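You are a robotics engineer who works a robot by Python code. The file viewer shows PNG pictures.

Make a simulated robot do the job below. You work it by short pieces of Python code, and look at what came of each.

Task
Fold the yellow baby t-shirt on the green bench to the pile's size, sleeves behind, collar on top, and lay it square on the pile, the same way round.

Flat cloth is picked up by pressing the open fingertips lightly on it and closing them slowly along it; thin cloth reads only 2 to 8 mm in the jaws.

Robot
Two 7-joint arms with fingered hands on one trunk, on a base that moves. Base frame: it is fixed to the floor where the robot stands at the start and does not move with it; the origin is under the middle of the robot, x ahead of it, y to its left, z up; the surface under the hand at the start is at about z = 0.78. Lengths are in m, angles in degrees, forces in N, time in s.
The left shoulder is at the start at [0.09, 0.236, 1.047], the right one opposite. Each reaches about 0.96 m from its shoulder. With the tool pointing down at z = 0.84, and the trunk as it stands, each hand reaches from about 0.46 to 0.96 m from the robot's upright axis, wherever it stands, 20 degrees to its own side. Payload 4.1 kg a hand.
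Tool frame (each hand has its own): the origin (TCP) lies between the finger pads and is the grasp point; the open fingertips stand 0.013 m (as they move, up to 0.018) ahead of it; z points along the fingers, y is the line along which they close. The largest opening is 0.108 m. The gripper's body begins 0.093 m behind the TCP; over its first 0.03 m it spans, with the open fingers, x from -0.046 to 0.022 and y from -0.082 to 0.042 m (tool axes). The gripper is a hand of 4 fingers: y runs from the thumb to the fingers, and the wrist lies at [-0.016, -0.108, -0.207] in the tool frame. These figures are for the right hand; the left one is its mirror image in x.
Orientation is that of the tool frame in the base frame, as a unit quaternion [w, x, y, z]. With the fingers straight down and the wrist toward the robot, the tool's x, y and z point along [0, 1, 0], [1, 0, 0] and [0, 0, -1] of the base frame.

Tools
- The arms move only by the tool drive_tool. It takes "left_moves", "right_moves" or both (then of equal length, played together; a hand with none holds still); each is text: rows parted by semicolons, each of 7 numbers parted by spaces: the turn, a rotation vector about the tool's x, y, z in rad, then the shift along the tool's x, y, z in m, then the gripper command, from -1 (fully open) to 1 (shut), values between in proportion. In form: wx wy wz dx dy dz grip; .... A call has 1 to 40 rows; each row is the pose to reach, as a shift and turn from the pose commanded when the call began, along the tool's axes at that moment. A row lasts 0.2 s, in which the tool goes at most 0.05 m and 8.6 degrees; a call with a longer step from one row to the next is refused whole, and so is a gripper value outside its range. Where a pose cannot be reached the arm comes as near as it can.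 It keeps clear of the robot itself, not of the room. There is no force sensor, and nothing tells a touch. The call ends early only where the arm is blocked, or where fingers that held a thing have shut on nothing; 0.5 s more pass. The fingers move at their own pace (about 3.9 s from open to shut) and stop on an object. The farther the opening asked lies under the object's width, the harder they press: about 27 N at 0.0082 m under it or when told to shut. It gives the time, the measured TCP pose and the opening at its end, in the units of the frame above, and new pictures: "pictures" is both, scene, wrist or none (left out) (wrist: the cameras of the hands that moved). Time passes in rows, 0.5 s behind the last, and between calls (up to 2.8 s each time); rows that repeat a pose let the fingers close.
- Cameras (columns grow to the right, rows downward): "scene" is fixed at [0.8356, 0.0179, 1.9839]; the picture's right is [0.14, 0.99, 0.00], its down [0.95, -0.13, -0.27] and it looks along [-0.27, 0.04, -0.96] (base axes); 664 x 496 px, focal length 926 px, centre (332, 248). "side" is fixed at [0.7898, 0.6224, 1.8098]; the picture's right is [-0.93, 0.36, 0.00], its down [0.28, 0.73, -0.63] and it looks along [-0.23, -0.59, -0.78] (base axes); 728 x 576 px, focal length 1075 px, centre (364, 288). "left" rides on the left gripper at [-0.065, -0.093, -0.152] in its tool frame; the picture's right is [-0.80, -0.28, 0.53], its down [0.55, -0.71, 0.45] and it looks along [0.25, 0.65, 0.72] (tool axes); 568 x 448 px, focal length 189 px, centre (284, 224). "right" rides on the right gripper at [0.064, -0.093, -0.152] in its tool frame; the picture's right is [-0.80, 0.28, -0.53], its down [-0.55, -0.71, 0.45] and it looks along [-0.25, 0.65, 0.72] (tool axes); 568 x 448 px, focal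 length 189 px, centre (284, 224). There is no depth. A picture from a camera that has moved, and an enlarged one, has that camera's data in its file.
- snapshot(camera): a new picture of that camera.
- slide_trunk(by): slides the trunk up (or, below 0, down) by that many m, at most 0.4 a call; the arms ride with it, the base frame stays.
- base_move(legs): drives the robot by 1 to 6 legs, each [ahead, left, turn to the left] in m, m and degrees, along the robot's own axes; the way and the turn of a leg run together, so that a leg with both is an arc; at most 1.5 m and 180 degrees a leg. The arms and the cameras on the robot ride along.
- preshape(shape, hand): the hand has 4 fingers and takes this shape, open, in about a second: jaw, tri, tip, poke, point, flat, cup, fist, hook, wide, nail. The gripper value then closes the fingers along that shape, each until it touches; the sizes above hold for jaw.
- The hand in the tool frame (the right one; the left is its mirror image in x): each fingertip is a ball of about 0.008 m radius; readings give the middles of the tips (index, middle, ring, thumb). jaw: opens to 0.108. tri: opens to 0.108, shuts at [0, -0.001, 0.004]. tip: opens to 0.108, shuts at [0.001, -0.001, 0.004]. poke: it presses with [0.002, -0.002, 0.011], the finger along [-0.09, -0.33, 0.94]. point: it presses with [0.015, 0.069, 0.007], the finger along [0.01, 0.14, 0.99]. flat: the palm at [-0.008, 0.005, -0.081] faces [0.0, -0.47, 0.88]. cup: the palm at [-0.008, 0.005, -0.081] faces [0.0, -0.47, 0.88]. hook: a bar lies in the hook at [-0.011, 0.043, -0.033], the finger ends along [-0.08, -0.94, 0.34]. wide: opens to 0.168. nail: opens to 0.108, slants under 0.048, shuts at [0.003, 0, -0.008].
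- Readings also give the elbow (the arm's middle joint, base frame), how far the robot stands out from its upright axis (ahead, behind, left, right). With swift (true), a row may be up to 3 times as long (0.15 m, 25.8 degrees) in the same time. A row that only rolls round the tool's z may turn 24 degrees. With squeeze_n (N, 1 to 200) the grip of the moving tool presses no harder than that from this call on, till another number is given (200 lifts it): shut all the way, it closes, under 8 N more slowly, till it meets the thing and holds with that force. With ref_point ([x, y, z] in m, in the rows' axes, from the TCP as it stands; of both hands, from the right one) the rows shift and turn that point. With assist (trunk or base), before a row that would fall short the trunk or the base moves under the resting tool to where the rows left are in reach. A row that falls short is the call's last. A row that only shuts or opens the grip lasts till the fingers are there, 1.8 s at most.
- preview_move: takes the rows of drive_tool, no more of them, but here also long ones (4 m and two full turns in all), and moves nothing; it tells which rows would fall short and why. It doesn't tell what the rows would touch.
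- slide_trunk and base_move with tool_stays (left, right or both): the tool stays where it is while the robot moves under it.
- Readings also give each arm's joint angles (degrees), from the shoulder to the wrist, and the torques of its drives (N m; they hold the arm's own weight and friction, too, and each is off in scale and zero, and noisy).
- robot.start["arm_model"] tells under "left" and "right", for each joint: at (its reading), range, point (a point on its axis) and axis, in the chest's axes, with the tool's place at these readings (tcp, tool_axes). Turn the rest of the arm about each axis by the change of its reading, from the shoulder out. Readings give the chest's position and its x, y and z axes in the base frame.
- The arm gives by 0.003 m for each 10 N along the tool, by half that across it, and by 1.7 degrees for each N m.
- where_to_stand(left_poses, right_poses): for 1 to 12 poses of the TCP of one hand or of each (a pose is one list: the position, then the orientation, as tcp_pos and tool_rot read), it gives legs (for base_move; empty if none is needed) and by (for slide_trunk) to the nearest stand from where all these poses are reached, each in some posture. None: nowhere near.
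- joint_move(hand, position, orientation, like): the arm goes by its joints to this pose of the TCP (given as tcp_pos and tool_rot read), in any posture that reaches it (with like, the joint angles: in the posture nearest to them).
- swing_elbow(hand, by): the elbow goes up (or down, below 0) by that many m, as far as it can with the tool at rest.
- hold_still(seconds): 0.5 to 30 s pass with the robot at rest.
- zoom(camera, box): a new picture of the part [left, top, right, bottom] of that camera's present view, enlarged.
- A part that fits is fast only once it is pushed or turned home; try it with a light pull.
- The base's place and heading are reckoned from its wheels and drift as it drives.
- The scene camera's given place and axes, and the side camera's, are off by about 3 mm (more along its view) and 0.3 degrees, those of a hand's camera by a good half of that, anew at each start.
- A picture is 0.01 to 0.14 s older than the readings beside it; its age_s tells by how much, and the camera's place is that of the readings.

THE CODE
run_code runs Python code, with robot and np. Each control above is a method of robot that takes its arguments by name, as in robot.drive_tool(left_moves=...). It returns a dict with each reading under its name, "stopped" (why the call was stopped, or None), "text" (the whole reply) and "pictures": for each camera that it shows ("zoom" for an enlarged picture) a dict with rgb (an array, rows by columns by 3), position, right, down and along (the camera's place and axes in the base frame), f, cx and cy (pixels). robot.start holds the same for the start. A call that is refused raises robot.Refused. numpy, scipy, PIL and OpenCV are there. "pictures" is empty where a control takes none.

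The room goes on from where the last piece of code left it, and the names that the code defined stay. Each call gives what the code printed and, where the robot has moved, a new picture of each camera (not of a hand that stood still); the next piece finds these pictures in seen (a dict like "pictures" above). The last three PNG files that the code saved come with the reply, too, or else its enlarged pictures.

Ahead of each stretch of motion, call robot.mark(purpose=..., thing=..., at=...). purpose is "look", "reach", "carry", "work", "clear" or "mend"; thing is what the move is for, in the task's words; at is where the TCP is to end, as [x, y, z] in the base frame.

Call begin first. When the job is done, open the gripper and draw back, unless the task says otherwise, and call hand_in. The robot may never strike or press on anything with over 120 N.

Request:
begin()

```text
The code runs in /workdir/runs/start0.
clock: 0.0
left_tcp_pos: [0.5921, 0.2662, 1.0078]
left_tool_rot: [-0.001, 0.707, 0.707, 0.0]
left_opening: 0.1078
left_shape: jaw
left_fingertips: [[-0.0084, 0.0608, 0.0039], [0.0108, 0.0621, 0.0037], [0.0277, 0.0621, -0.0006], [0.0069, -0.0602, 0.0027]]
left_joint angles: [65.0, 70.5, -34.0, 128.7, 70.9, -97.2, 65.6]
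left_joint torques: [17.48, 9.12, 7.92, -1.06, -1.68, 0.22, 0.17]
left_elbow: [0.321, 0.542, 1.059]
right_tcp_pos: [0.4835, -0.2009, 1.0369]
right_tool_rot: [0.0, 0.707, 0.707, -0.001]
right_opening: 0.1078
right_shape: jaw
right_fingertips: [[0.0082, 0.0603, 0.0042], [-0.0102, 0.0621, 0.0036], [-0.0279, 0.0619, 0.0008], [-0.0074, -0.0609, 0.0019]]
right_joint angles: [86.1, 75.4, -43.5, 123.0, -95.4, 97.2, -113.8]
right_joint torques: [15.68, 5.28, 8.77, -4.58, 0.11, -0.26, 0.09]
right_elbow: [0.313, -0.531, 1.154]
trunk travel left (down, up): [-0.541, 0.399]
robot x, y, heading: [0.0018, 0.0031, -0.2]
stands out: [0.67, 0.29, 0.62, 0.6]
chest position: [0.0039, 0.0001, 1.0346]
chest axes: [[1.0, 0.0, -0.0037], [0.0, 1.0, -0.0001], [0.0037, 0.0001, 1.0]]
at 0 s; pictures: scene, right, left, side
```

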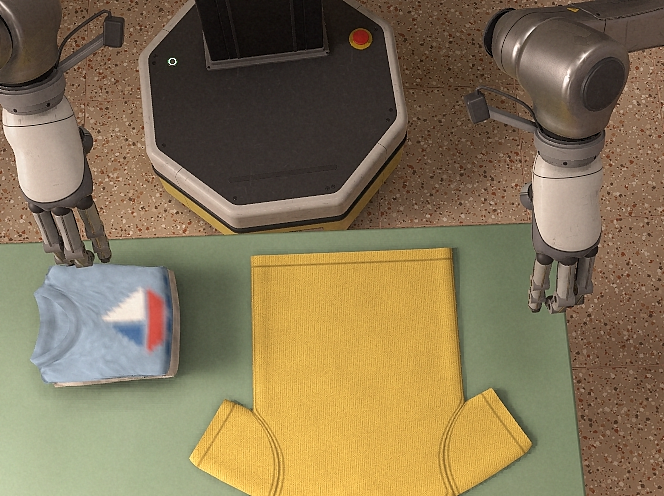

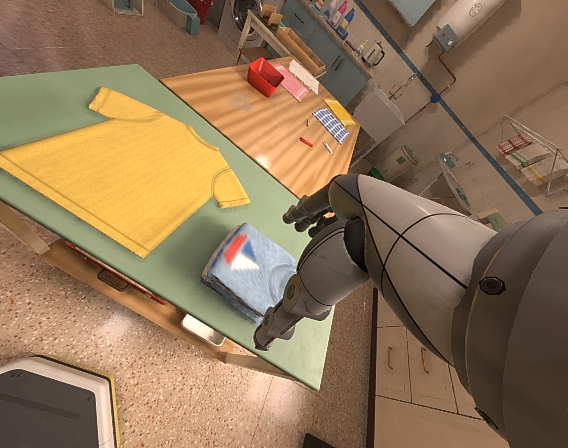

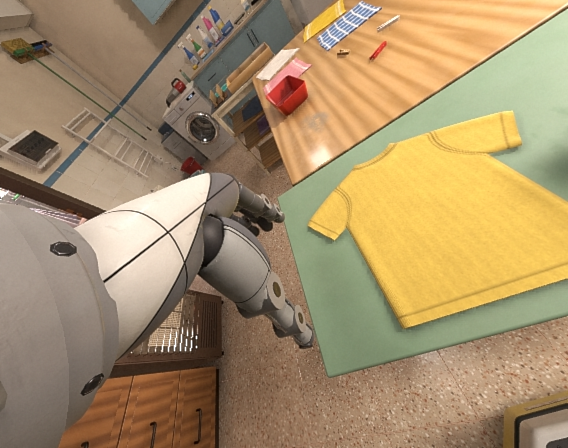

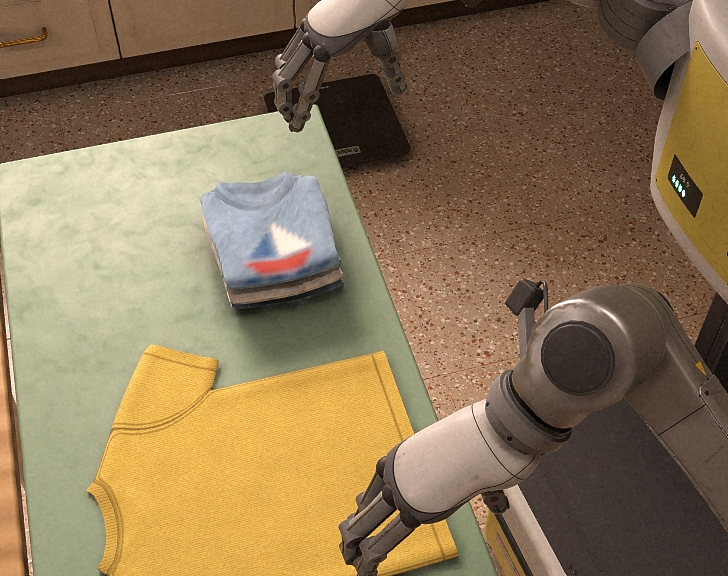

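```python
import numpy as np, json
from PIL import Image
print(robot.start.keys())
for k,v in robot.start['pictures'].items():
    print(k,{a:(np.round(b,4) if not a=='rgb' else b.shape) for a,b in v.items() if a!='path' and not isinstance(b,str)})
print(robot.start['arm_model'])
z=robot.zoom(camera='scene',box=[10,230,230,410])
z2=robot.zoom(camera='side',box=[170,150,390,330])
z3=robot.zoom(camera='side',box=[60,330,360,576])
```

```text
dict_keys(['stopped', 'text', 'clock', 'left_tcp_pos', 'left_tool_rot', 'left_opening', 'left_shape', 'left_fingertips', 'left_joint angles', 'left_joint torques', 'left_elbow', 'right_tcp_pos', 'right_tool_rot', 'right_opening', 'right_shape', 'right_fingertips', 'right_joint angles', 'right_joint torques', 'right_elbow', 'trunk travel left (down, up)', 'robot x, y, heading', 'stands out', 'chest position', 'chest axes', 'pictures', 'arm_model'])
scene {'position': array([0.8356, 0.0179, 1.9839]), 'right': array([0.1363, 0.9907, 0.    ]), 'down': array([ 0.9544, -0.1313, -0.268 ]), 'along': array([-0.2655,  0.0365, -0.9634]), 'f': np.float64(925.5), 'cx': np.float64(332.0), 'cy': np.float64(248.0), 'age_s': np.float64(0.067), 'rgb': (496, 664, 3)}
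right {'position': array([ 0.3911, -0.1361,  1.1886]), 'right': array([ 0.2849, -0.7966,  0.5331]), 'down': array([-0.706 , -0.5506, -0.4454]), 'along': array([ 0.6483, -0.2495, -0.7193]), 'f': np.float64(189.0), 'cx': np.float64(284.0), 'cy': np.float64(224.0), 'age_s': np.float64(0.016), 'rgb': (448, 568, 3)}
left {'position': array([0.5   , 0.2017, 1.16  ]), 'right': array([-0.2835, -0.7971, -0.5332]), 'down': array([-0.7081,  0.549 , -0.4442]), 'along': array([ 0.6469,  0.2516, -0.72  ]), 'f': np.float64(189.0), 'cx': np.float64(284.0), 'cy': np.float64(224.0), 'age_s': np.float64(0.035), 'rgb': (448, 568, 3)}
side {'position': array([0.7898, 0.6224, 1.8098]), 'right': array([-0.9324,  0.3615,  0.    ]), 'down': array([ 0.2813,  0.7254, -0.6283]), 'along': array([-0.2271, -0.5858, -0.778 ]), 'f': np.float64(1074.8), 'cx': np.float64(364.0), 'cy': np.float64(288.0), 'age_s': np.float64(0.088), 'rgb': (576, 728, 3)}
{'left': {'at': [65.01, 70.51, -34.02, 128.67, 70.88, -97.15, 65.56], 'range': [[-66.0, 170.0], [-23.0, 147.0], [-147.0, 147.0], [2.0, 144.0], [-164.0, 164.0], [-115.0, 115.0], [-172.0, 172.0]], 'point': [[0.0662, 0.1655, 0.0006], [0.0858, 0.2354, 0.0126], [0.148, 0.332, 0.0124], [0.317, 0.542, 0.0258], [0.3717, 0.4576, 0.0709], [0.4754, 0.2815, 0.1844], [0.5087, 0.2816, 0.1407]], 'axis': [[0.0011, -0.9553, -0.2956], [0.4192, -0.268, 0.8674], [-0.5414, -0.8408, 0.0019], [0.3695, -0.24, -0.8977], [-0.2513, 0.9043, -0.3452], [-0.7243, -0.4123, -0.5527], [-0.6058, -0.0024, 0.7956]], 'slides': [False, False, False, False, False, False, False], 'tcp': [0.5846, 0.2659, -0.022], 'tool_axes': [[-0.0002, 1.0, 0.0028], [1.0, 0.0002, 0.005], [0.005, 0.0028, -1.0]]}, 'right': {'at': [86.11, 75.35, -43.51, 123.02, -95.38, 97.16, -113.77], 'range': [[-66.0, 170.0], [-23.0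, 147.0], [-147.0, 147.0], [2.0, 144.0], [-164.0, 164.0], [-115.0, 115.0], [-172.0, 172.0]], 'point': [[0.0662, -0.1658, 0.0005], [0.0878, -0.2334, 0.02], [0.1482, -0.3278, 0.0451], [0.3089, -0.5309, 0.121], [0.3593, -0.4472, 0.1722], [0.3663, -0.2171, 0.2124], [0.3997, -0.2171, 0.1687]], 'axis': [[-0.0011, -0.9554, 0.2954], [-0.0643, -0.2947, -0.9534], [0.5255, -0.8222, 0.2187], [-0.571, -0.1502, 0.8071], [0.2425, 0.9084, 0.3406], [-0.7274, 0.4026, -0.5557], [0.6067, -0.0012, -0.7949]], 'slides': [False, False, False, False, False, False, False], 'tcp': [0.4758, -0.2012, 0.0061], 'tool_axes': [[0.0003, 1.0, -0.0012], [1.0, -0.0003, 0.0061], [0.0061, -0.0012, -1.0]]}}
at 0 s; pictures: 002_zoom.png, 003_zoom.png, 004_zoom.png
```

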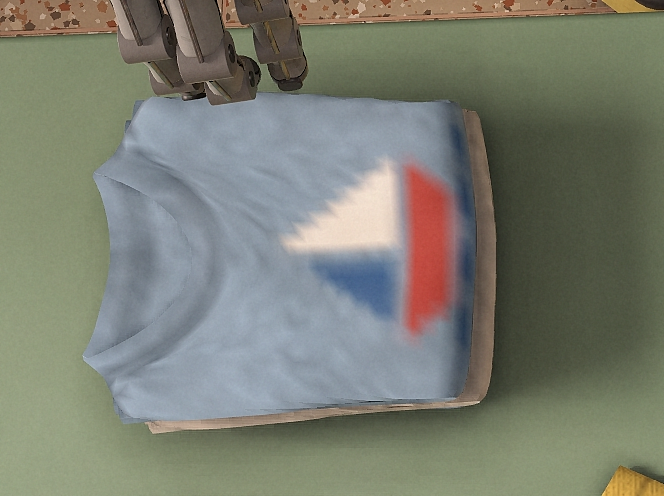

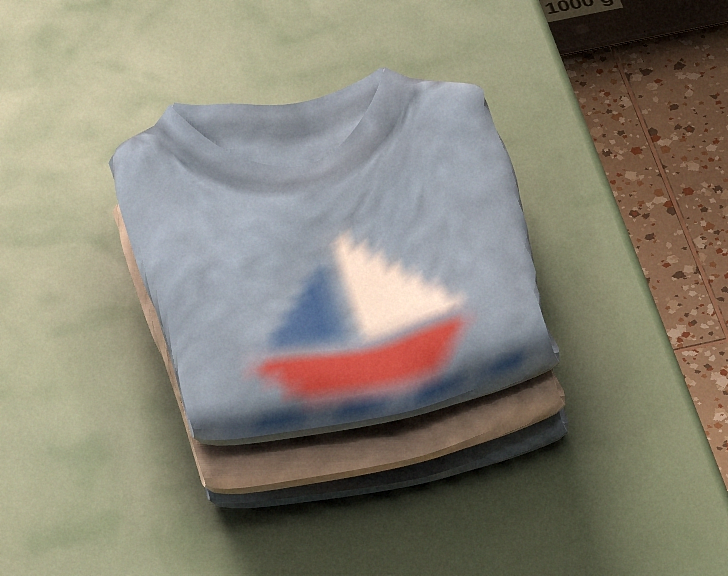

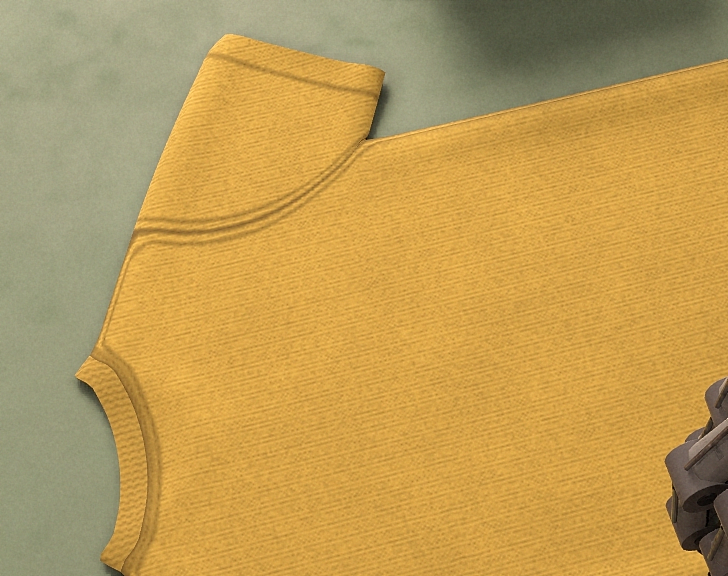

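```python
S=robot.start['pictures']
def ray(c,u,v):
    d=np.array(c['along'])+np.array(c['right'])*(u-c['cx'])/c['f']+np.array(c['down'])*(v-c['cy'])/c['f']
    return np.array(c['position']),d/np.linalg.norm(d)
def onz(c,u,v,z=0.78):
    o,d=ray(c,u,v); return o+d*(z-o[2])/d[2]
def proj(c,p):
    q=np.array(p)-np.array(c['position']); w=q@np.array(c['along'])
    return np.array([c['cx']+c['f']*(q@np.array(c['right']))/w,c['cy']+c['f']*(q@np.array(c['down']))/w])
def tri(*obs):
    A=np.zeros((3,3));b=np.zeros(3);R=[]
    for c,u,v in obs:
        o,d=ray(c,u,v);M=np.eye(3)-np.outer(d,d);A+=M;b+=M@o;R.append((o,M))
    p=np.linalg.solve(A,b)
    return np.round(p,4),[round(float(np.linalg.norm(M@(p-o))),4) for o,M in R]
np.set_printoptions(precision=4,suppress=True)
sc,sd,L,Rr=S['scene'],S['side'],S['left'],S['right']
print('hem right',tri((sc,251.5,256),(sd,385,351.5)), tri((sc,251.5,256),(sd,385,351.5),(Rr,143,256)))
print('hem left',tri((sc,452.5,248),(sd,457.5,556)),tri((sc,452.5,248),(sd,457.5,556),(L,404,328)))
print('sleeve r in',tri((sc,224,399),(sd,218.5,359.5)))
print('sleeve r out',tri((sc,190,461),(sd,152,344.5)))
print('armpit r',tri((sc,253,413),(sd,211,390)))
print('table corner',tri((sd,317,105),(Rr,318,391)))
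Z=z['pictures']['zoom'];Z2=z2['pictures']['zoom'];Z3=z3['pictures']['zoom']
print('pile collar a',tri((Z,94,175),(Z2,384,69)))
print('pile collar b',tri((Z,83,356),(Z2,173,103)))
print('sail tip',tri((Z,281,245),(Z2,342,234)))
print('boat a',tri((Z,406,161),(Z2,468,318)))
print('boat b',tri((Z,412,337),(Z2,252,372)))
print('corner near',tri((Z,456,101),(Z2,556,362)))
print('corner far',tri((Z,462,398),(Z2,194,440)))
print('corner far 2',tri((Z,482,402),(Z2,205,488)))
print('shoulder far',tri((Z,124,421),(Z2,110,160)))
print('shoulder near',tri((Z,137,101),(Z2,482,86)))
for n in ['scene','side','left','right']:
    Image.fromarray(S[n]['rgb']).save(f's0_{n}.png')
zl=robot.zoom(camera='left',box=[290,90,568,340])
zr=robot.zoom(camera='right',box=[180,200,330,340])
zs=robot.zoom(camera='scene',box=[170,220,560,496])
```

```text
hem right (array([ 0.5048, -0.0446,  0.7953]), [0.0004, 0.0004]) (array([ 0.5007, -0.0491,  0.7837]), [0.0038, 0.0031, 0.0026])
hem left (array([0.5329, 0.2205, 0.8042]), [0.0007, 0.0007]) (array([0.5271, 0.2178, 0.7915]), [0.0053, 0.004, 0.0059])
sleeve r in (array([ 0.6882, -0.1003,  0.7997]), [0.0004, 0.0004])
sleeve r out (array([ 0.7563, -0.1511,  0.7961]), [0.002, 0.002])
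armpit r (array([ 0.7088, -0.0662,  0.7949]), [0.001, 0.001])
table corner (array([ 0.4237, -0.5077,  0.7616]), [0.0019, 0.0019])
pile collar a (array([ 0.5295, -0.3199,  0.8412]), [0.0009, 0.0009])
pile collar b (array([ 0.6135, -0.3277,  0.8456]), [0.0011, 0.0011])
sail tip (array([ 0.5747, -0.2358,  0.8477]), [0.0003, 0.0003])
boat a (array([ 0.5449, -0.1759,  0.8516]), [0.0007, 0.0007])
boat b (array([ 0.6263, -0.1799,  0.8515]), [0.0013, 0.0013])
corner near (array([ 0.5182, -0.1522,  0.8418]), [0.0017, 0.0017])
corner far (array([ 0.655 , -0.161 ,  0.8463]), [0.0006, 0.0006])
corner far 2 (array([ 0.6546, -0.1556,  0.8246]), [0.0007, 0.0007])
shoulder far (array([ 0.644 , -0.3129,  0.8394]), [0.001, 0.001])
shoulder near (array([ 0.496 , -0.2991,  0.8388]), [0.0006, 0.0006])
at 0 s; pictures: s0_side.png, s0_left.png, s0_right.png
```

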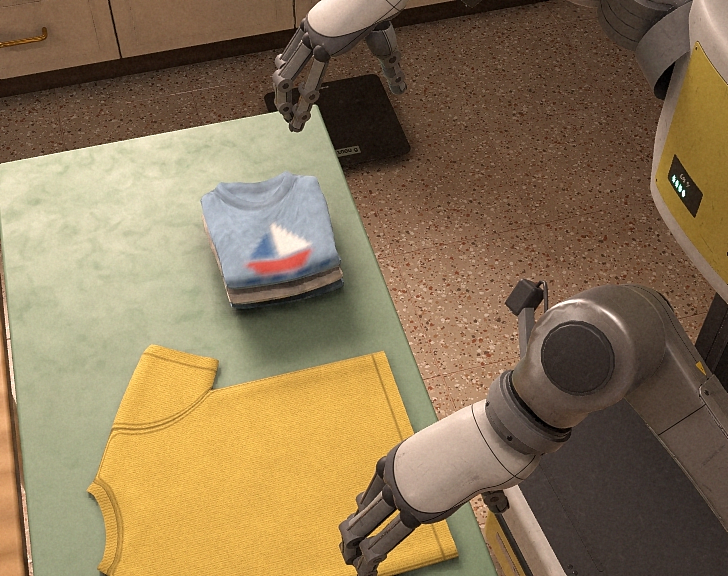

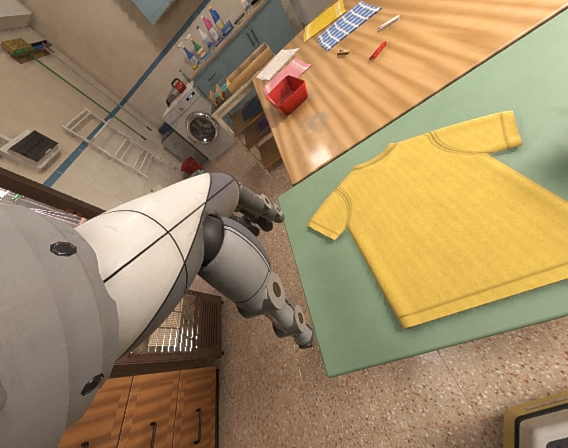

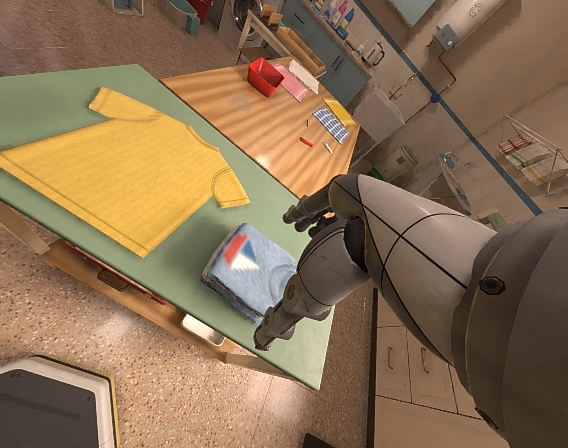

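```python
ZL=zl['pictures']['zoom'];ZR=zr['pictures']['zoom'];ZS=zs['pictures']['zoom']
zr2=robot.zoom(camera='right',box=[0,60,270,273]);ZR2=zr2['pictures']['zoom']
Image.fromarray(ZL['rgb']).save('a.png');Image.fromarray(ZR2['rgb']).save('b.png');Image.fromarray(ZS['rgb']).save('c.png')
```

```text
at 0 s; pictures: a.png, b.png, c.png
```

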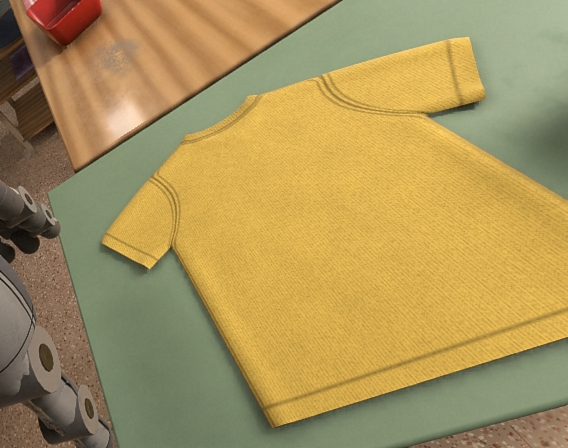

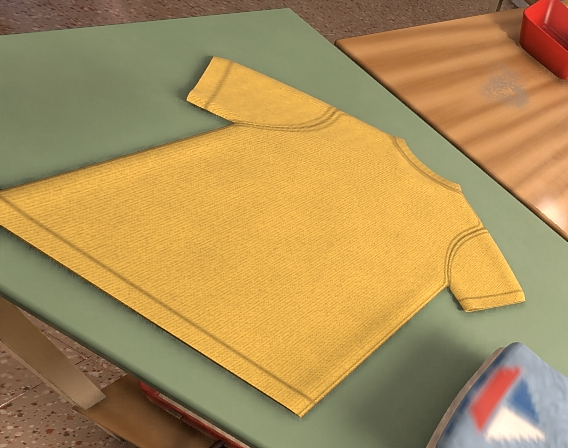

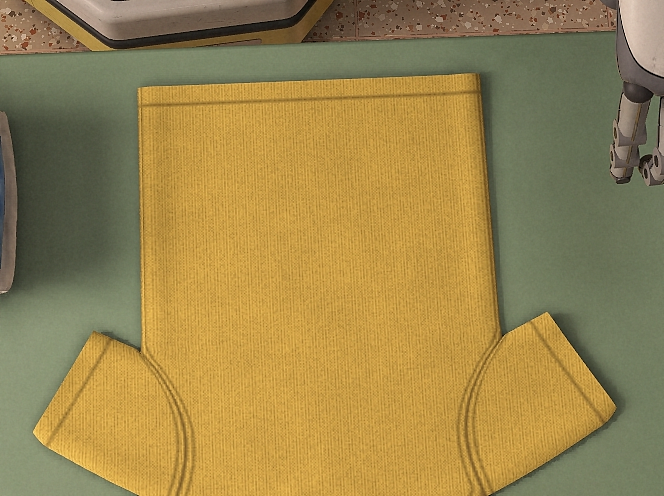

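```python
from scipy.optimize import least_squares
from scipy.spatial.transform import Rotation as Rot
obs={
'hemR':[('scene',ZS,138,87.5),('right',ZR2,301,416),('side',sd,385,351.5)],
'hemL':[('scene',ZS,478,72.5),('left',ZL,274,427),('side',sd,457.5,556)],
'sRin':[('scene',ZS,94,331.5),('left',ZL,485,99),('right',ZR2,466,311),('side',Z3,385,70)],
'sRout':[('scene',ZS,33,433),('left',ZL,469,37),('right',ZR2,525,297),('side',Z3,229,34)],
'apR':[('scene',ZS,141,350),('left',ZL,428,113),('right',ZR2,449,287),('side',Z3,366,140)],
'apL':[('scene',ZS,501,335),('left',ZL,172,249),('right',ZR2,236,123)],
'sLin':[('scene',ZS,547,312),('left',ZL,149,268),('right',ZR2,187,99)],
'sLout':[('scene',ZS,616,407),('left',ZL,100,242),('right',ZR2,214,57)],
'colL':[('left',ZL,187,134),('right',ZR2,396,137),('side',Z3,101,561)],
'colR':[('left',ZL,252,94),('right',ZR2,460,184),('side',Z3,75,376)],
'shR':[('left',ZL,322,76),('right',ZR2,484,229),('side',Z3,136,232)],
'shL':[('left',ZL,156,175),('right',ZR2,337,109)],
'tFL':[('left',ZL,47,193),('right',ZR2,290,8)],
'tNR':[('side',sd,317,105),('right',Rr,318,391)],
'pca':[('scene',Z,94,175),('side',Z2,384,69)],
'pcb':[('scene',Z,83,356),('side',Z2,173,103)],
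'sail':[('scene',Z,281,245),('side',Z2,342,234)],
'boata':[('scene',Z,406,161),('side',Z2,468,318)],
'boatb':[('scene',Z,412,337),('side',Z2,252,372)],
'pNear':[('scene',Z,456,101),('side',Z2,556,362)],
'pFar':[('scene',Z,462,398),('side',Z2,194,440)],
'pFar2':[('scene',Z,482,402),('side',Z2,205,488)],
'pShFar':[('scene',Z,124,421),('side',Z2,110,160)],
'pShNear':[('scene',Z,137,101),('side',Z2,482,86)],
}
cams=['scene','side','left','right']
def corr(c,d):
    R=Rot.from_rotvec(d[3:]).as_matrix()
    o=dict(c);o['position']=np.array(c['position'])+d[:3]
    for k in['right','down','along']:o[k]=R@np.array(c[k])
    return o
def BA(obs,fixed={}):
    names=[n for n in obs]
    P0=np.array([tri(*[(c,u,v) for _,c,u,v in obs[n]])[0] if n not in fixed else fixed[n][0] for n in names])
    def res(x):
        D=x[:24].reshape(4,6);P=x[24:].reshape(-1,3);r=[]
        for i,n in enumerate(names):
            for cn,c,u,v in obs[n]:
                r+=list((proj(corr(c,D[cams.index(cn)]),P[i])-[u,v])/1.5)
            if n in fixed:r+=list((P[i]-fixed[n][0])/fixed[n][1])
        for j in range(4):
            k=1 if j<2 else .55
            r+=list(D[j,:3]/(.003*k))+list(D[j,3:]/(np.radians(.25)*k))
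        return np.array(r)
    s=least_squares(res,np.r_[np.zeros(24),P0.ravel()],loss='soft_l1')
    return s.x[:24].reshape(4,6),dict(zip(names,s.x[24:].reshape(-1,3))),s
D,P,s=BA(obs)
print(D, s.cost)
for n in P:print(n,P[n],[np.round(proj(corr(c,D[cams.index(cn)]),P[n])-[u,v],1) for cn,c,u,v in obs[n]])
```

```text
[[-0.0005 -0.0013 -0.0003 -0.003   0.0015  0.0032]
 [-0.0016  0.0011  0.0004  0.0024  0.0025  0.0005]
 [ 0.0003 -0.      0.     -0.0005 -0.0001 -0.    ]
 [ 0.0003  0.0001 -0.0001  0.0002 -0.0002 -0.0017]] 20.595769304551666
hemR [ 0.4975 -0.0519  0.7789] [array([ 0. , -0.1]), array([-0.2,  0.1]), array([-0.6, -0. ])]
hemL [0.5227 0.2158 0.7826] [array([-0.5,  0.3]), array([-0.5, -0.3]), array([ 1.5, -0.1])]
sRin [ 0.6835 -0.1064  0.7824] [array([-0.9, -1.1]), array([ 1.3, -0.6]), array([-0.6, -1.1]), array([-0.7,  2.3])]
sRout [ 0.7511 -0.1577  0.782 ] [array([ 0.9, -2.8]), array([ 0.3, -0.4]), array([-0.6,  2.1]), array([-2.9,  0.1])]
apR [ 0.7026 -0.0738  0.7786] [array([-1.9,  0.4]), array([-0.9,  1.4]), array([-0.4, -1.2]), array([ 0.3, -0.5])]
apL [0.7278 0.1999 0.7772] [array([0.2, 0.2]), array([ 0.1, -2.4]), array([-1.1,  0.8])]
sLin [0.7157 0.2368 0.7823] [array([ 0.3, -0. ]), array([0.5, 0. ]), array([ 0.2, -0.1])]
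sLout [0.7919 0.2762 0.7791] [array([ 0.7, -0.3]), array([1.9, 0.7]), array([ 1.1, -0.6])]
colL [0.8704 0.0968 0.7811] [array([-2. ,  0.8]), array([6.5, 0.1]), array([ 0.3, -0.1])]
colR [0.8624 0.0033 0.78  ] [array([-2.1,  0.9]), array([-0.3,  0.6]), array([-0.2, -0.6])]
shR [ 0.8193 -0.0613  0.7799] [array([ 0.3, -0.5]), array([ 0.9, -0.3]), array([0.3, 0.5])]
shL [0.8327 0.1627 0.7867] [array([0.1, 0.2]), array([ 0.2, -0.2])]
tFL [0.9626 0.326  0.7694] [array([-0.1, -0.2]), array([-0.1,  0.2])]
tNR [ 0.4222 -0.5012  0.7657] [array([-0. , -0.1]), array([-0.1,  0. ])]
pca [ 0.5229 -0.3307  0.8253] [array([0. , 0.1]), array([ 0.1, -0. ])]
pcb [ 0.6083 -0.3383  0.8299] [array([0.1, 0.6]), array([ 0.4, -0.2])]
sail [ 0.5687 -0.245   0.8325] [array([-0.1, -1.4]), array([-0.9,  0.4])]
boata [ 0.5384 -0.1842  0.8366] [array([-0. , -0.2]), array([-0.2,  0.1])]
boatb [ 0.6212 -0.188   0.8365] [array([0.2, 1.5]), array([ 0.9, -0.4])]
pNear [ 0.5117 -0.1605  0.8262] [array([0.2, 3.1]), array([ 1.3, -0.5])]
pFar [ 0.6502 -0.1687  0.8314] [array([-0. , -0.3]), array([-0.2,  0.1])]
pFar2 [ 0.6498 -0.1633  0.8092] [array([-0. , -0.1]), array([-0.1,  0. ])]
pShFar [ 0.6392 -0.3231  0.8237] [array([0.1, 0.4]), array([ 0.3, -0.1])]
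pShNear [ 0.4888 -0.3097  0.823 ] [array([-0.1, -0.7]), array([-0.5,  0.3])]
at 0 s; pictures: none, as the robot has not moved
```

```python
import cv2
def C(name,c): return corr(c,D[cams.index(name)])
th=np.radians(-5.3)
O=np.array([0.5101,0.082,0]);U=np.array([np.cos(th),np.sin(th),0]);V=np.array([-np.sin(th),np.cos(th),0]);Zv=np.array([0,0,1.])
def W(u,v,z=0.78): return O+U*u+V*v+Zv*z
def UV(p): p=np.array(p)-O; return np.array([p@U,p@V,p[2]])
def rect(c,z,ur,vr,ppm=2000,grid=0.05,marks=[]):
    # picture: up = +u, left = +v
    us=np.arange(ur[1],ur[0],-1/ppm);vs=np.arange(vr[1],vr[0],-1/ppm)
    Pw=O+us[:,None,None]*U+vs[None,:,None]*V+Zv*z
    q=Pw-np.array(c['position']);w=q@np.array(c['along'])
    mx=(c['cx']+c['f']*(q@np.array(c['right']))/w).astype(np.float32);my=(c['cy']+c['f']*(q@np.array(c['down']))/w).astype(np.float32)
    im=cv2.remap(np.ascontiguousarray(c['rgb']),mx-0.5,my-0.5,cv2.INTER_CUBIC)
    ov=im.copy()
    for u in np.arange(np.ceil(ur[0]/grid)*grid,ur[1],grid):
        y=int(round((ur[1]-u)*ppm));cv2.line(ov,(0,y),(im.shape[1],y),(255,255,255),1);cv2.putText(im,f'{u:.2f}',(2,y-2),0,.4,(255,0,0),1)
    for v in np.arange(np.ceil(vr[0]/grid)*grid,vr[1],grid):
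        x=int(round((vr[1]-v)*ppm));cv2.line(ov,(x,0),(x,im.shape[0]),(255,255,255),1);cv2.putText(im,f'{v:.2f}',(x+2,12),0,.4,(255,0,0),1)
    im=cv2.addWeighted(im,.7,ov,.3,0)
    for m in marks: cv2.circle(im,(int((vr[1]-m[1])*ppm),int((ur[1]-m[0])*ppm)),3,(255,0,255),-1)
    return im
for n in P: print(n,UV(P[n]))
a=rect(C('scene',Z),0.827,(-0.04,0.22),(-0.45,-0.19),3000,0.02);b=rect(C('side',Z2),0.827,(-0.04,0.22),(-0.45,-0.19),3000,0.02)
Image.fromarray(np.hstack([a,b])).save('a.png')
a=rect(C('scene',sc),0.78,(-0.08,0.5),(-0.28,0.3),1300);b=rect(C('left',L),0.78,(-0.08,0.5),(-0.28,0.3),1300)
Image.fromarray(np.hstack([a,b])).save('b.png')
a=rect(C('side',sd),0.78,(-0.08,0.5),(-0.28,0.3),1300);b=rect(C('right',Rr),0.78,(-0.08,0.5),(-0.28,0.3),1300)
Image.fromarray(np.hstack([a,b])).save('c.png')
```

```text
hemR [-0.0001 -0.1345  0.7789]
hemL [0.0002 0.1344 0.7826]
sRin [ 0.1901 -0.1716  0.7824]
sRout [ 0.2621 -0.2164  0.782 ]
apR [ 0.2061 -0.1373  0.7786]
apL [0.2059 0.1375 0.7772]
sLin [0.1904 0.1731 0.7823]
sLout [0.2627 0.2194 0.7791]
colL [0.3574 0.0481 0.7811]
colR [ 0.358  -0.0459  0.78  ]
shR [ 0.3211 -0.1141  0.7799]
shL [0.3137 0.1101 0.7867]
tFL [0.428  0.2848 0.7694]
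tNR [-0.0336 -0.5888  0.7657]
pca [ 0.0509 -0.4098  0.8253]
pcb [ 0.1366 -0.4094  0.8299]
sail [ 0.0885 -0.3201  0.8325]
boata [ 0.0528 -0.2624  0.8366]
boatb [ 0.1356 -0.2586  0.8365]
pNear [ 0.024  -0.2413  0.8262]
pFar [ 0.1627 -0.2367  0.8314]
pFar2 [ 0.1617 -0.2314  0.8092]
pShFar [ 0.166  -0.3914  0.8237]
pShNear [ 0.015 -0.392  0.823]
at 0 s; pictures: a.png, b.png, c.png
```

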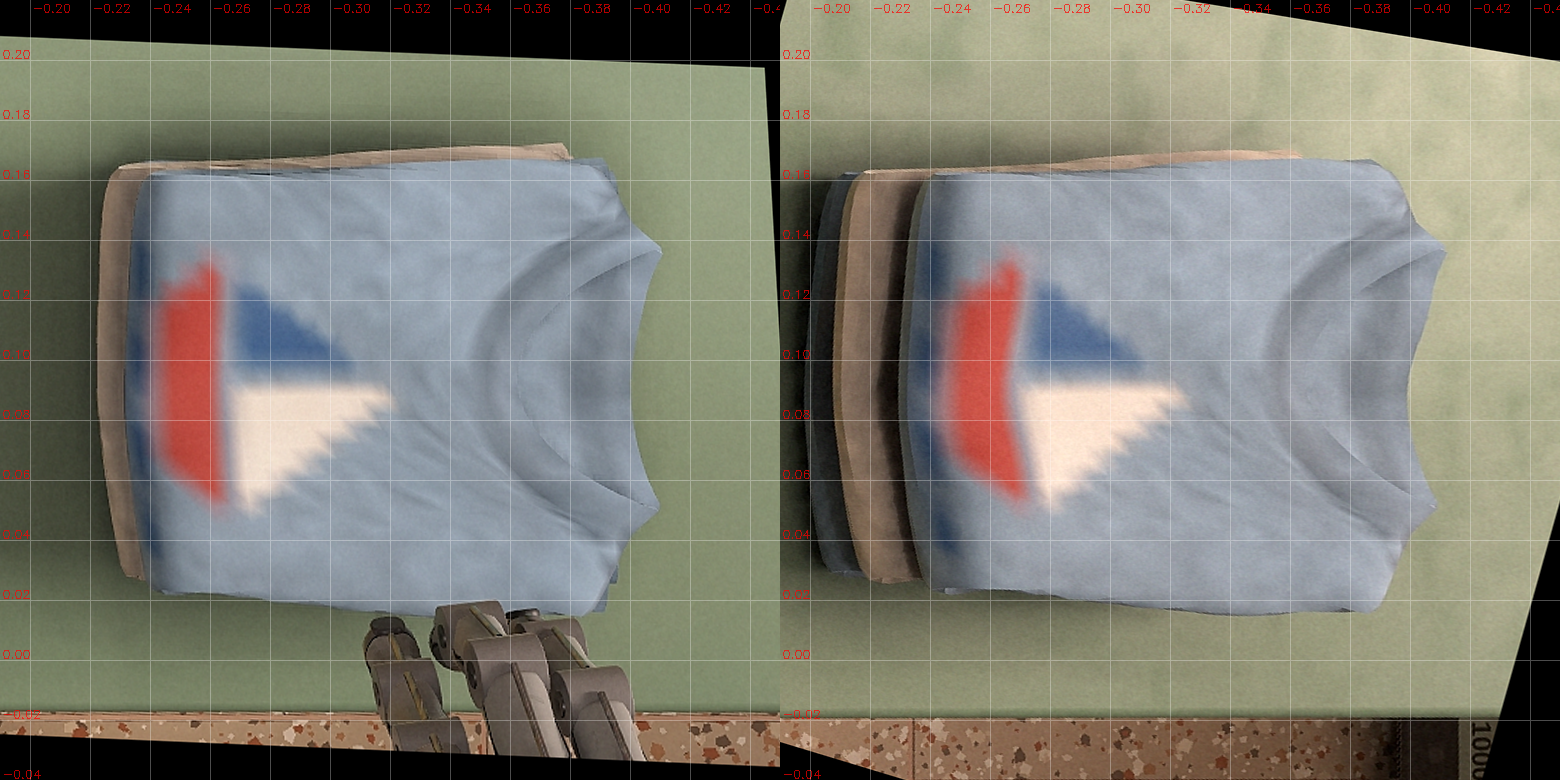

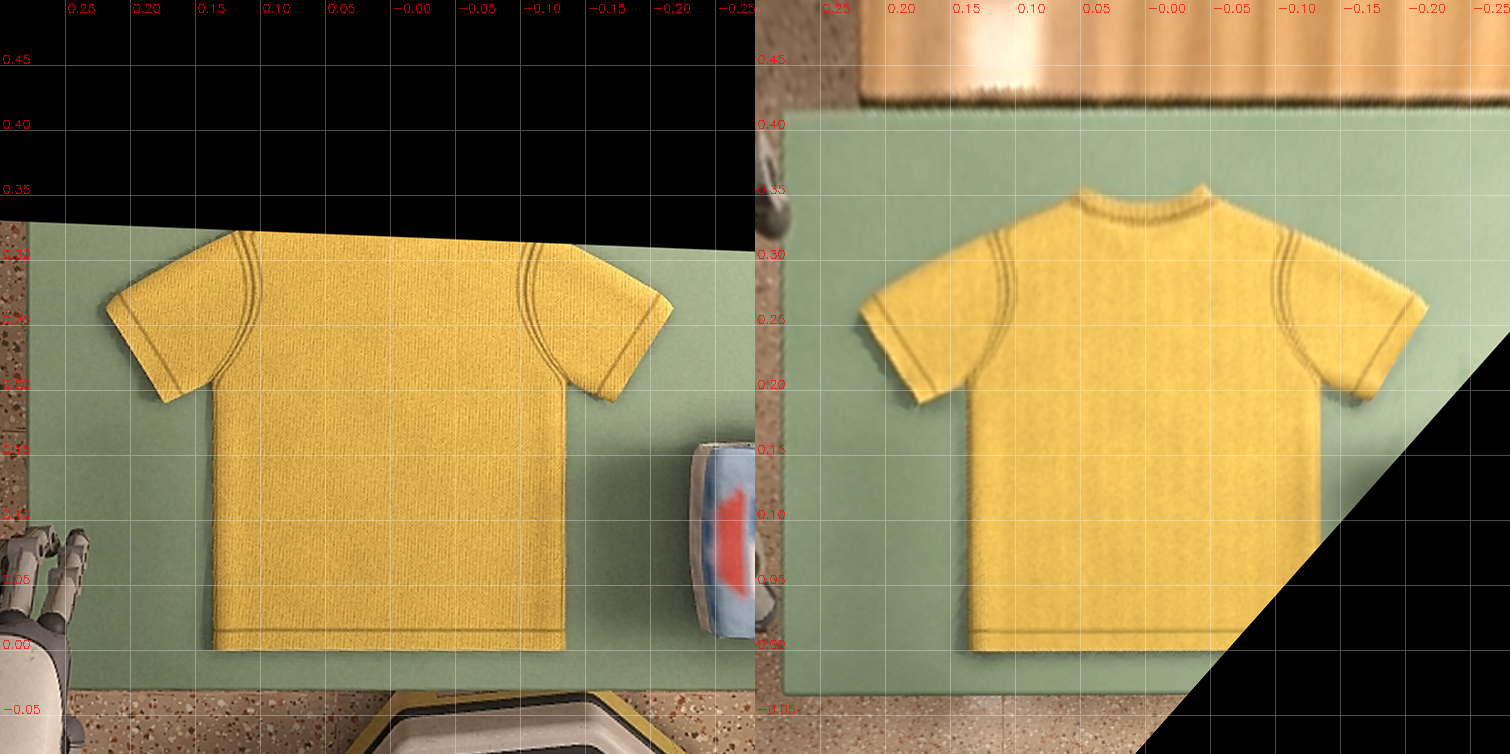

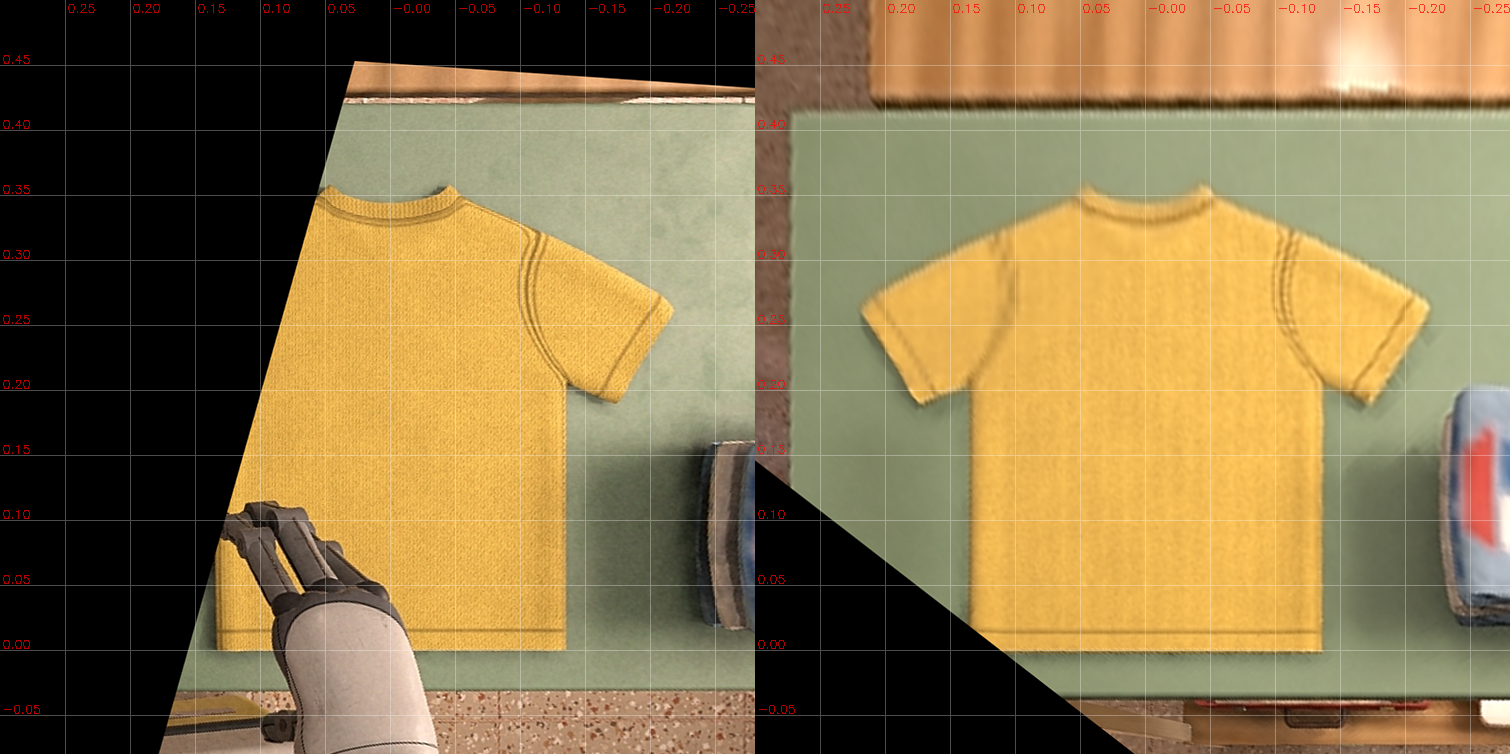

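```python
from scipy.spatial.transform import Slerp
def q2R(q): return Rot.from_quat([q[1],q[2],q[3],q[0]])
def R2q(R): q=R.as_quat(); return [float(q[3]),float(q[0]),float(q[1]),float(q[2])]
R0=Rot.from_matrix(np.array([[0,1,0],[1,0,0],[0,0,-1.]]).T)
def ori(yaw,tilt=0,roll=0):
    # yaw: direction of tool y from U (deg); tilt>0: fingers point toward tool +y (wrist leans back); roll about tool y
    return Rot.from_rotvec([0,0,th+np.radians(yaw)])*R0*Rot.from_rotvec([-np.radians(tilt),0,0])*Rot.from_rotvec([0,np.radians(roll),0])
def G(op): return float(np.clip(1-2*op/0.108,-1,1))
last=robot.start
cmd={h:[np.array(last[h+'_tcp_pos']),q2R(last[h+'_tool_rot']),-1.0] for h in('left','right')}
def fmt(h,poses):
    p0,Rr0,_=cmd[h];rows=[]
    for p,R,g in poses:
        w=(Rr0.inv()*R).as_rotvec();d=Rr0.inv().apply(np.array(p)-p0)
        rows.append(' '.join(f'{x:.5f}' for x in [*w,*d,g]))
    return '; '.join(rows)
def steps(h,poses):
    pp=[cmd[h]]+list(poses)
    return max(np.linalg.norm(np.array(b[0])-a[0]) for a,b in zip(pp,pp[1:])),max(np.degrees((a[1].inv()*b[1]).magnitude()) for a,b in zip(pp,pp[1:]))
def show(r):
    for h in('left','right'):
        p=np.array(r[h+'_tcp_pos'])
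        print(h,'uvz',UV(p),'err mm',np.round((p-cmd[h][0])*1000,1),'rot err',round(np.degrees((q2R(r[h+'_tool_rot']).inv()*cmd[h][1]).magnitude()),2),'open',r[h+'_opening'])
        print('   q',r[h+'_joint angles'],'tau',r[h+'_joint torques'],'elbow',r[h+'_elbow'])
        print('   tips uvz',[UV(p+q2R(r[h+'_tool_rot']).apply(t)).round(4).tolist() for t in r[h+'_fingertips']])
    print('stopped',r['stopped'],'clock',r['clock'],'chest',r['chest position'])
def drive(left=None,right=None,**kw):
    global last
    a={}
    if left is not None:a['left_moves']=fmt('left',left)
    if right is not None:a['right_moves']=fmt('right',right)
    r=robot.drive_tool(**a,**kw);last=r
    for h,ps in(('left',left),('right',right)):
        if ps is not None:
            if r['stopped']: cmd[h]=[np.array(r[h+'_tcp_pos']),q2R(r[h+'_tool_rot']),ps[-1][2]]
            else: cmd[h]=[np.array(ps[-1][0]),ps[-1][1],ps[-1][2]]
    show(r);return r
def prev(left=None,right=None):
    a={}
    if left is not None:a['left_moves']=fmt('left',left)
    if right is not None:a['right_moves']=fmt('right',right)
    r=robot.preview_move(**a);print(r['text']);return r
def ease(t): return 0.5*t+0.5*(3*t*t-2*t**3)
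def bez(ctrl,t):
    c=[np.array(x,float) for x in ctrl]
    while len(c)>1:c=[a*(1-t)+b*t for a,b in zip(c,c[1:])]
    return c[0]
def path(a,b,n,via=[],e=ease,rot_end=1.0,g_rng=(0,1)):
    sl=Slerp([0,1],Rot.concatenate([a[1],b[1]]));out=[]
    for i in range(1,n+1):
        t=e(i/n);tg=np.clip((i/n-g_rng[0])/(g_rng[1]-g_rng[0]),0,1)
        out.append([bez([a[0],*via,b[0]],t),sl(e(min(1,i/n/rot_end))),a[2]+(b[2]-a[2])*tg])
    return out
ZT=0.775
l1=[W(0.022,-0.128,0.83),ori(-90),G(0.05)]
r1=[W(0.252,-0.205,0.83),ori(90),G(0.05)]
pl=path(cmd['left'],l1,16,via=[W(0.03,-0.10,0.98)]);pr=path(cmd['right'],r1,16,via=[W(0.24,-0.21,1.0)])
print(steps('left',pl),steps('right',pr))
l2=[W(0.022,-0.12,0.79),ori(-90),1];r2=[W(0.252,-0.19,0.79),ori(90),1]
l3=[W(0.022,-0.03,0.80),ori(-90),1];r3=[W(0.252,0.05,0.80),ori(90),1]
_=prev(pl+[l2,l3],pr+[r2,r3])
print({k:v for k,v in _.items() if k!='text'})
```

```text
(np.float64(0.032769209537887256), np.float64(7.422049967116334)) (np.float64(0.028539361953698703), np.float64(6.596513685890006))
right hand would fall short: row 8, 9, 10, 11, 12, 13, 14, 15, 16, 17, 18 (row 8: joint 7 at its end (1 is at the shoulder); short by 0.02 m and 5.0 degrees; another posture of the arm reaches the last pose; with assist the robot looks for a place from which the rows are in reach)
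left fingertips at the last pose, as now bent (base frame): [[0.514, -0.01, 0.797], [0.532, -0.012, 0.797], [0.55, -0.014, 0.801], [0.541, 0.11, 0.799]]
right fingertips at the last pose, as now bent (base frame): [[0.762, 0.17, 0.797], [0.781, 0.169, 0.797], [0.799, 0.167, 0.801], [0.766, 0.047, 0.799]]
{'stopped': None, 'right hand would fall short': 'row 8, 9, 10, 11, 12, 13, 14, 15, 16, 17, 18 (row 8: joint 7 at its end (1 is at the shoulder); short by 0.02 m and 5.0 degrees; another posture of the arm reaches the last pose; with assist the robot looks for a place from which the rows are in reach)', 'left fingertips at the last pose, as now bent (base frame)': [[0.514, -0.01, 0.797], [0.532, -0.012, 0.797], [0.55, -0.014, 0.801], [0.541, 0.11, 0.799]], 'right fingertips at the last pose, as now bent (base frame)': [[0.762, 0.17, 0.797], [0.781, 0.169, 0.797], [0.799, 0.167, 0.801], [0.766, 0.047, 0.799]], 'pictures': {}}
at 0 s; pictures: scene, side
```

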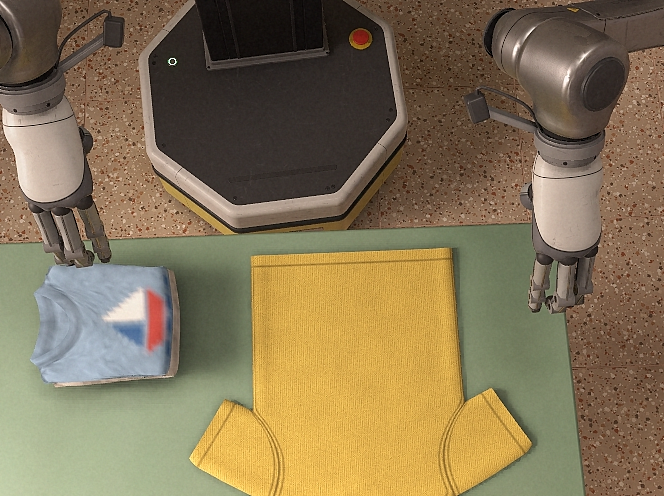

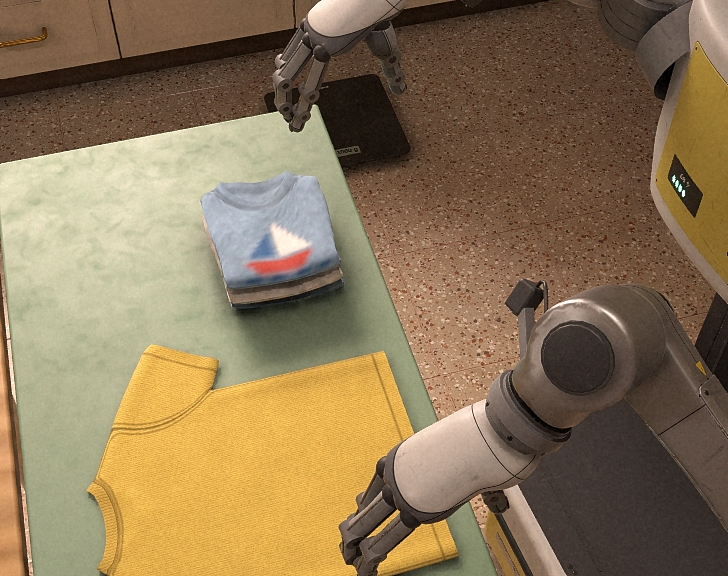

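```python
AM=robot.start['arm_model']
def FK(h,q,chest=None,full=False):
    m=AM[h];T=np.eye(4);pts=[]
    for i in range(7):
        a=np.array(m['axis'][i]);a/=np.linalg.norm(a);p=np.array(m['point'][i])
        pts.append(T[:3,:3]@p+T[:3,3])
        R=Rot.from_rotvec(a*np.radians(q[i]-m['at'][i])).as_matrix();Ti=np.eye(4);Ti[:3,:3]=R;Ti[:3,3]=p-R@p;T=T@Ti
    c=np.array(last['chest position'] if chest is None else chest);A=np.array(last['chest axes']).T
    p=c+A@(T[:3,:3]@np.array(m['tcp'])+T[:3,3]);R=Rot.from_matrix(A@T[:3,:3]@np.array(m['tool_axes']).T)
    return (p,R,[c+A@x for x in pts]) if full else (p,R)
def IK(h,p,R,q0,chest=None,wm=0.0):
    rg=np.array(AM[h]['range']);q0=np.clip(q0,rg[:,0]+.1,rg[:,1]-.1);mid=rg.mean(1);hw=(rg[:,1]-rg[:,0])/2
    def res(q):
        pp,RR=FK(h,q,chest);return np.r_[(pp-p)*1000,np.degrees((R.inv()*RR).as_rotvec())*3,(q-q0)*0.003,((q-mid)/hw)**5*1.0]
    s=least_squares(res,q0,bounds=(rg[:,0],rg[:,1]));return s.x,np.linalg.norm(s.fun[:6])
for h in('left','right'):
    p,R=FK(h,last[h+'_joint angles']);print(p,last[h+'_tcp_pos'],R2q(R))
qL=np.array(last['left_joint angles']);qR=np.array(last['right_joint angles']);qRf=qR.copy();qRf[4]+=180;qRf[5]*=-1;qRf[6]+=180
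tests=[('left',(.022,-.12,.79),-90,0),('left',(.022,-.03,.79),-90,0),('right',(.252,-.2,.79),90,0),('right',(.252,.05,.79),90,0),
('left',(.252,.2,.79),-90,0),('left',(.252,-.05,.79),-90,0),('right',(.022,.12,.79),90,0),('right',(.022,.03,.79),90,0),
('left',(.32,.07,.79),-90,30),('right',(.32,-.07,.79),90,30),('left',(.02,.07,.8),-90,30),('right',(.02,-.07,.8),90,30),
('left',(.025,-.39,.85),0,30),('right',(.16,-.39,.85),180,0),('right',(.16,-.39,.85),180,30),('right',(.16,-.39,.85),135,30),('right',(.09,-.39,.85),90,45)]
for dz in(0,0.15):
  ch=np.array(last['chest position'])+[0,0,dz];print('dz',dz)
  for h,p,y,t in tests:
    q,e=IK(h,W(*p),ori(y,t),qL if h=='left' else qRf,ch)
    print(h,p,y,t,q.round(0),round(e,1),'elbow',FK(h,q,ch,True)[2][3].round(2))
```

```text
[0.5882 0.2659 1.0103] [0.5921, 0.2662, 1.0078] [-0.0006799324917041087, 0.7069142888964193, 0.7072977576882011, 0.0012679964980561564]
[ 0.4799 -0.2016  1.0391] [0.4835, -0.2009, 1.0369] [0.0016253498456991673, 0.7076402605644746, 0.7065709940261712, 0.00022420301061497984]
dz 0
left (0.022, -0.12, 0.79) -90 0 [ 63.  37. -57. 117.  83. -67. -10.] 0.0 elbow [0.43 0.38 0.93]
left (0.022, -0.03, 0.79) -90 0 [ 58.  48. -51. 120.  90. -69. -19.] 0.0 elbow [0.39 0.45 0.94]
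right (0.252, -0.2, 0.79) 90 0 [ 68.  40. -50.  71. 100. -74. -47.] 0.0 elbow [ 0.43 -0.39  0.98]
right (0.252, 0.05, 0.79) 90 0 [ 84.   8. -52.  37.  93. -69. -47.] 0.0 elbow [ 0.46 -0.16  1.01]
left (0.252, 0.2, 0.79) -90 0 [ 79.  30. -42.  24.  98. -94. -87.] 0.1 elbow [0.47 0.31 1.02]
left (0.252, -0.05, 0.79) -90 0 [ 77.  21. -49.  51.  97. -79. -57.] 0.0 elbow [0.47 0.26 0.99]
right (0.022, 0.12, 0.79) 90 0 [ 77.  19. -69.  99.  73. -58.   9.] 0.0 elbow [ 0.47 -0.24  0.97]
right (0.022, 0.03, 0.79) 90 0 [ 71.  31. -67. 112.  74. -60.   8.] 0.0 elbow [ 0.45 -0.33  0.96]
left (0.32, 0.07, 0.79) -90 30 [ 74.  21.  -8.  21.  90. -86. -89.] 39.2 elbow [0.47 0.27 0.99]
right (0.32, -0.07, 0.79) 90 30 [ 76.  13.  -9.  21.  90. -77. -81.] 8.1 elbow [ 0.47 -0.22  0.98]
left (0.02, 0.07, 0.8) -90 30 [ 30.  45. -14. 111. 112. -76. -49.] 0.0 elbow [0.28 0.49 0.82]
right (0.02, -0.07, 0.8) 90 30 [ 39.  43. -40. 124.  84. -47. -19.] 0.0 elbow [ 0.33 -0.46  0.84]
left (0.025, -0.39, 0.85) 0 30 [ 115.   -7. -102.   98.   45.  -94.  136.] 0.0 elbow [0.4  0.01 1.14]
right (0.16, -0.39, 0.85) 180 0 [  97.   51. -101.   68.  134. -106. -143.] 0.0 elbow [ 0.42 -0.4   1.15]
right (0.16, -0.39, 0.85) 180 30 [ 104.   32. -140.   48.  164. -115. -166.] 49.1 elbow [ 0.46 -0.29  1.15]
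right (0.16, -0.39, 0.85) 135 30 [  84.   50.  -91.   39.  164. -115. -115.] 14.0 elbow [ 0.43 -0.42  1.07]
right (0.09, -0.39, 0.85) 90 45 [ 23.  48.  10.  94. 127. -88. -58.] 0.0 elbow [ 0.23 -0.52  0.82]
dz 0.15
left (0.022, -0.12, 0.79) -90 0 [ 51.  32. -64. 108.  72. -60. -20.] 0.0 elbow [0.39 0.37 1.  ]
left (0.022, -0.03, 0.79) -90 0 [ 46.  42. -58. 111.  78. -62. -29.] 0.0 elbow [0.36 0.44 1.  ]
right (0.252, -0.2, 0.79) 90 0 [ 59.  31. -48.  59.  93. -69. -59.] 0.0 elbow [ 0.42 -0.35  1.05]
right (0.252, 0.05, 0.79) 90 0 [ 76.  -2. -51.  21.  91. -58. -62.] 12.3 elbow [ 0.44 -0.11  1.09]
left (0.252, 0.2, 0.79) -90 0 [ 68.  25. -38.  21.  91. -82. -96.] 15.4 elbow [0.45 0.3  1.1 ]
left (0.252, -0.05, 0.79) -90 0 [ 74.   7. -43.  21.  91. -73. -79.] 1.4 elbow [0.45 0.17 1.09]
right (0.022, 0.12, 0.79) 90 0 [ 65.  14. -77.  90.  63. -48.   3.] 0.0 elbow [ 0.44 -0.23  1.03]
right (0.022, 0.03, 0.79) 90 0 [ 59.  26. -74. 102.  62. -51.   1.] 0.0 elbow [ 0.42 -0.32  1.02]
left (0.32, 0.07, 0.79) -90 30 [ 65.  17. -12.  21.  90. -75. -99.] 62.5 elbow [0.45 0.27 1.07]
right (0.32, -0.07, 0.79) 90 30 [  72.   14. -147.   20.   61.   60.   55.] 34.4 elbow [ 0.45 -0.24  1.05]
left (0.02, 0.07, 0.8) -90 30 [ 23.  39. -20.  98. 107. -75. -67.] 0.0 elbow [0.25 0.46 0.92]
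right (0.02, -0.07, 0.8) 90 30 [ 31.  39. -48. 111.  86. -40. -40.] 0.0 elbow [ 0.29 -0.44  0.94]
left (0.025, -0.39, 0.85) 0 30 [ 68. -14. -97.  79.   1. -99. 110.] 0.0 elbow [0.38 0.05 1.02]
right (0.16, -0.39, 0.85) 180 0 [  80.   46.  -93.   64.  122. -100. -144.] 0.0 elbow [ 0.44 -0.4   1.19]
right (0.16, -0.39, 0.85) 180 30 [  85.   25. -132.   31.  156. -115. -168.] 44.2 elbow [ 0.47 -0.28  1.16]
right (0.16, -0.39, 0.85) 135 30 [  70.   39.  -72.   25.  142. -115. -124.] 19.8 elbow [ 0.44 -0.38  1.12]
right (0.09, -0.39, 0.85) 90 45 [ 19.  44.   1.  80. 124. -88. -78.] 0.0 elbow [ 0.22 -0.5   0.94]
at 0 s; pictures: none, as the robot has not moved
```

```python
pj=W(0.22,-0.205,0.96);Rj=ori(80)
qj,e=IK('right',pj,Rj,np.array([70,50,-50,85,100,-80,-35.]));print(qj,e)
robot.mark(purpose='reach',thing='right sleeve of the yellow t-shirt',at=[float(x) for x in W(0.25,-0.205,0.815)])
r=robot.joint_move(hand='right',position=[float(x) for x in pj],orientation=R2q(Rj),like=[float(x) for x in qj]);last=r
cmd['right']=[pj,Rj,-1.0];show(r)
```

```text
[ 80.8711  52.0004 -52.5984  84.882  106.284  -74.5209 -24.6155] 0.00046726303971039615
left uvz [0.0645 0.1913 1.0077] err mm [-0.1  0.3 -0.1] rot err 0.16 open 0.1078
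   q [65.1, 70.6, -33.9, 128.8, 71.1, -97.2, 65.6] tau [17.7, 8.95, 7.89, -0.94, -1.67, 0.16, 0.18] elbow [0.321, 0.542, 1.059]
   tips uvz [[0.1258, 0.1885, 1.0035], [0.1253, 0.2078, 1.0038], [0.1238, 0.2246, 1.0081], [0.0039, 0.1926, 1.0053]]
right uvz [ 0.2201 -0.2049  0.96  ] err mm [0.1 0.  0. ] rot err 0.35 open 0.1078
   q [81.2, 52.8, -52.9, 86.2, 106.5, -74.2, -24.1] tau [25.65, 8.05, 11.24, -0.22, -0.44, 0.89, 0.16] elbow [0.417, -0.436, 1.082]
   tips uvz [[0.2222, -0.1441, 0.9556], [0.2407, -0.1455, 0.9562], [0.2581, -0.1487, 0.959], [0.217, -0.2662, 0.9583]]
stopped None clock 5.0 chest [0.0047, 0.0004, 1.034]
at 5 s; pictures: scene, right, side
```

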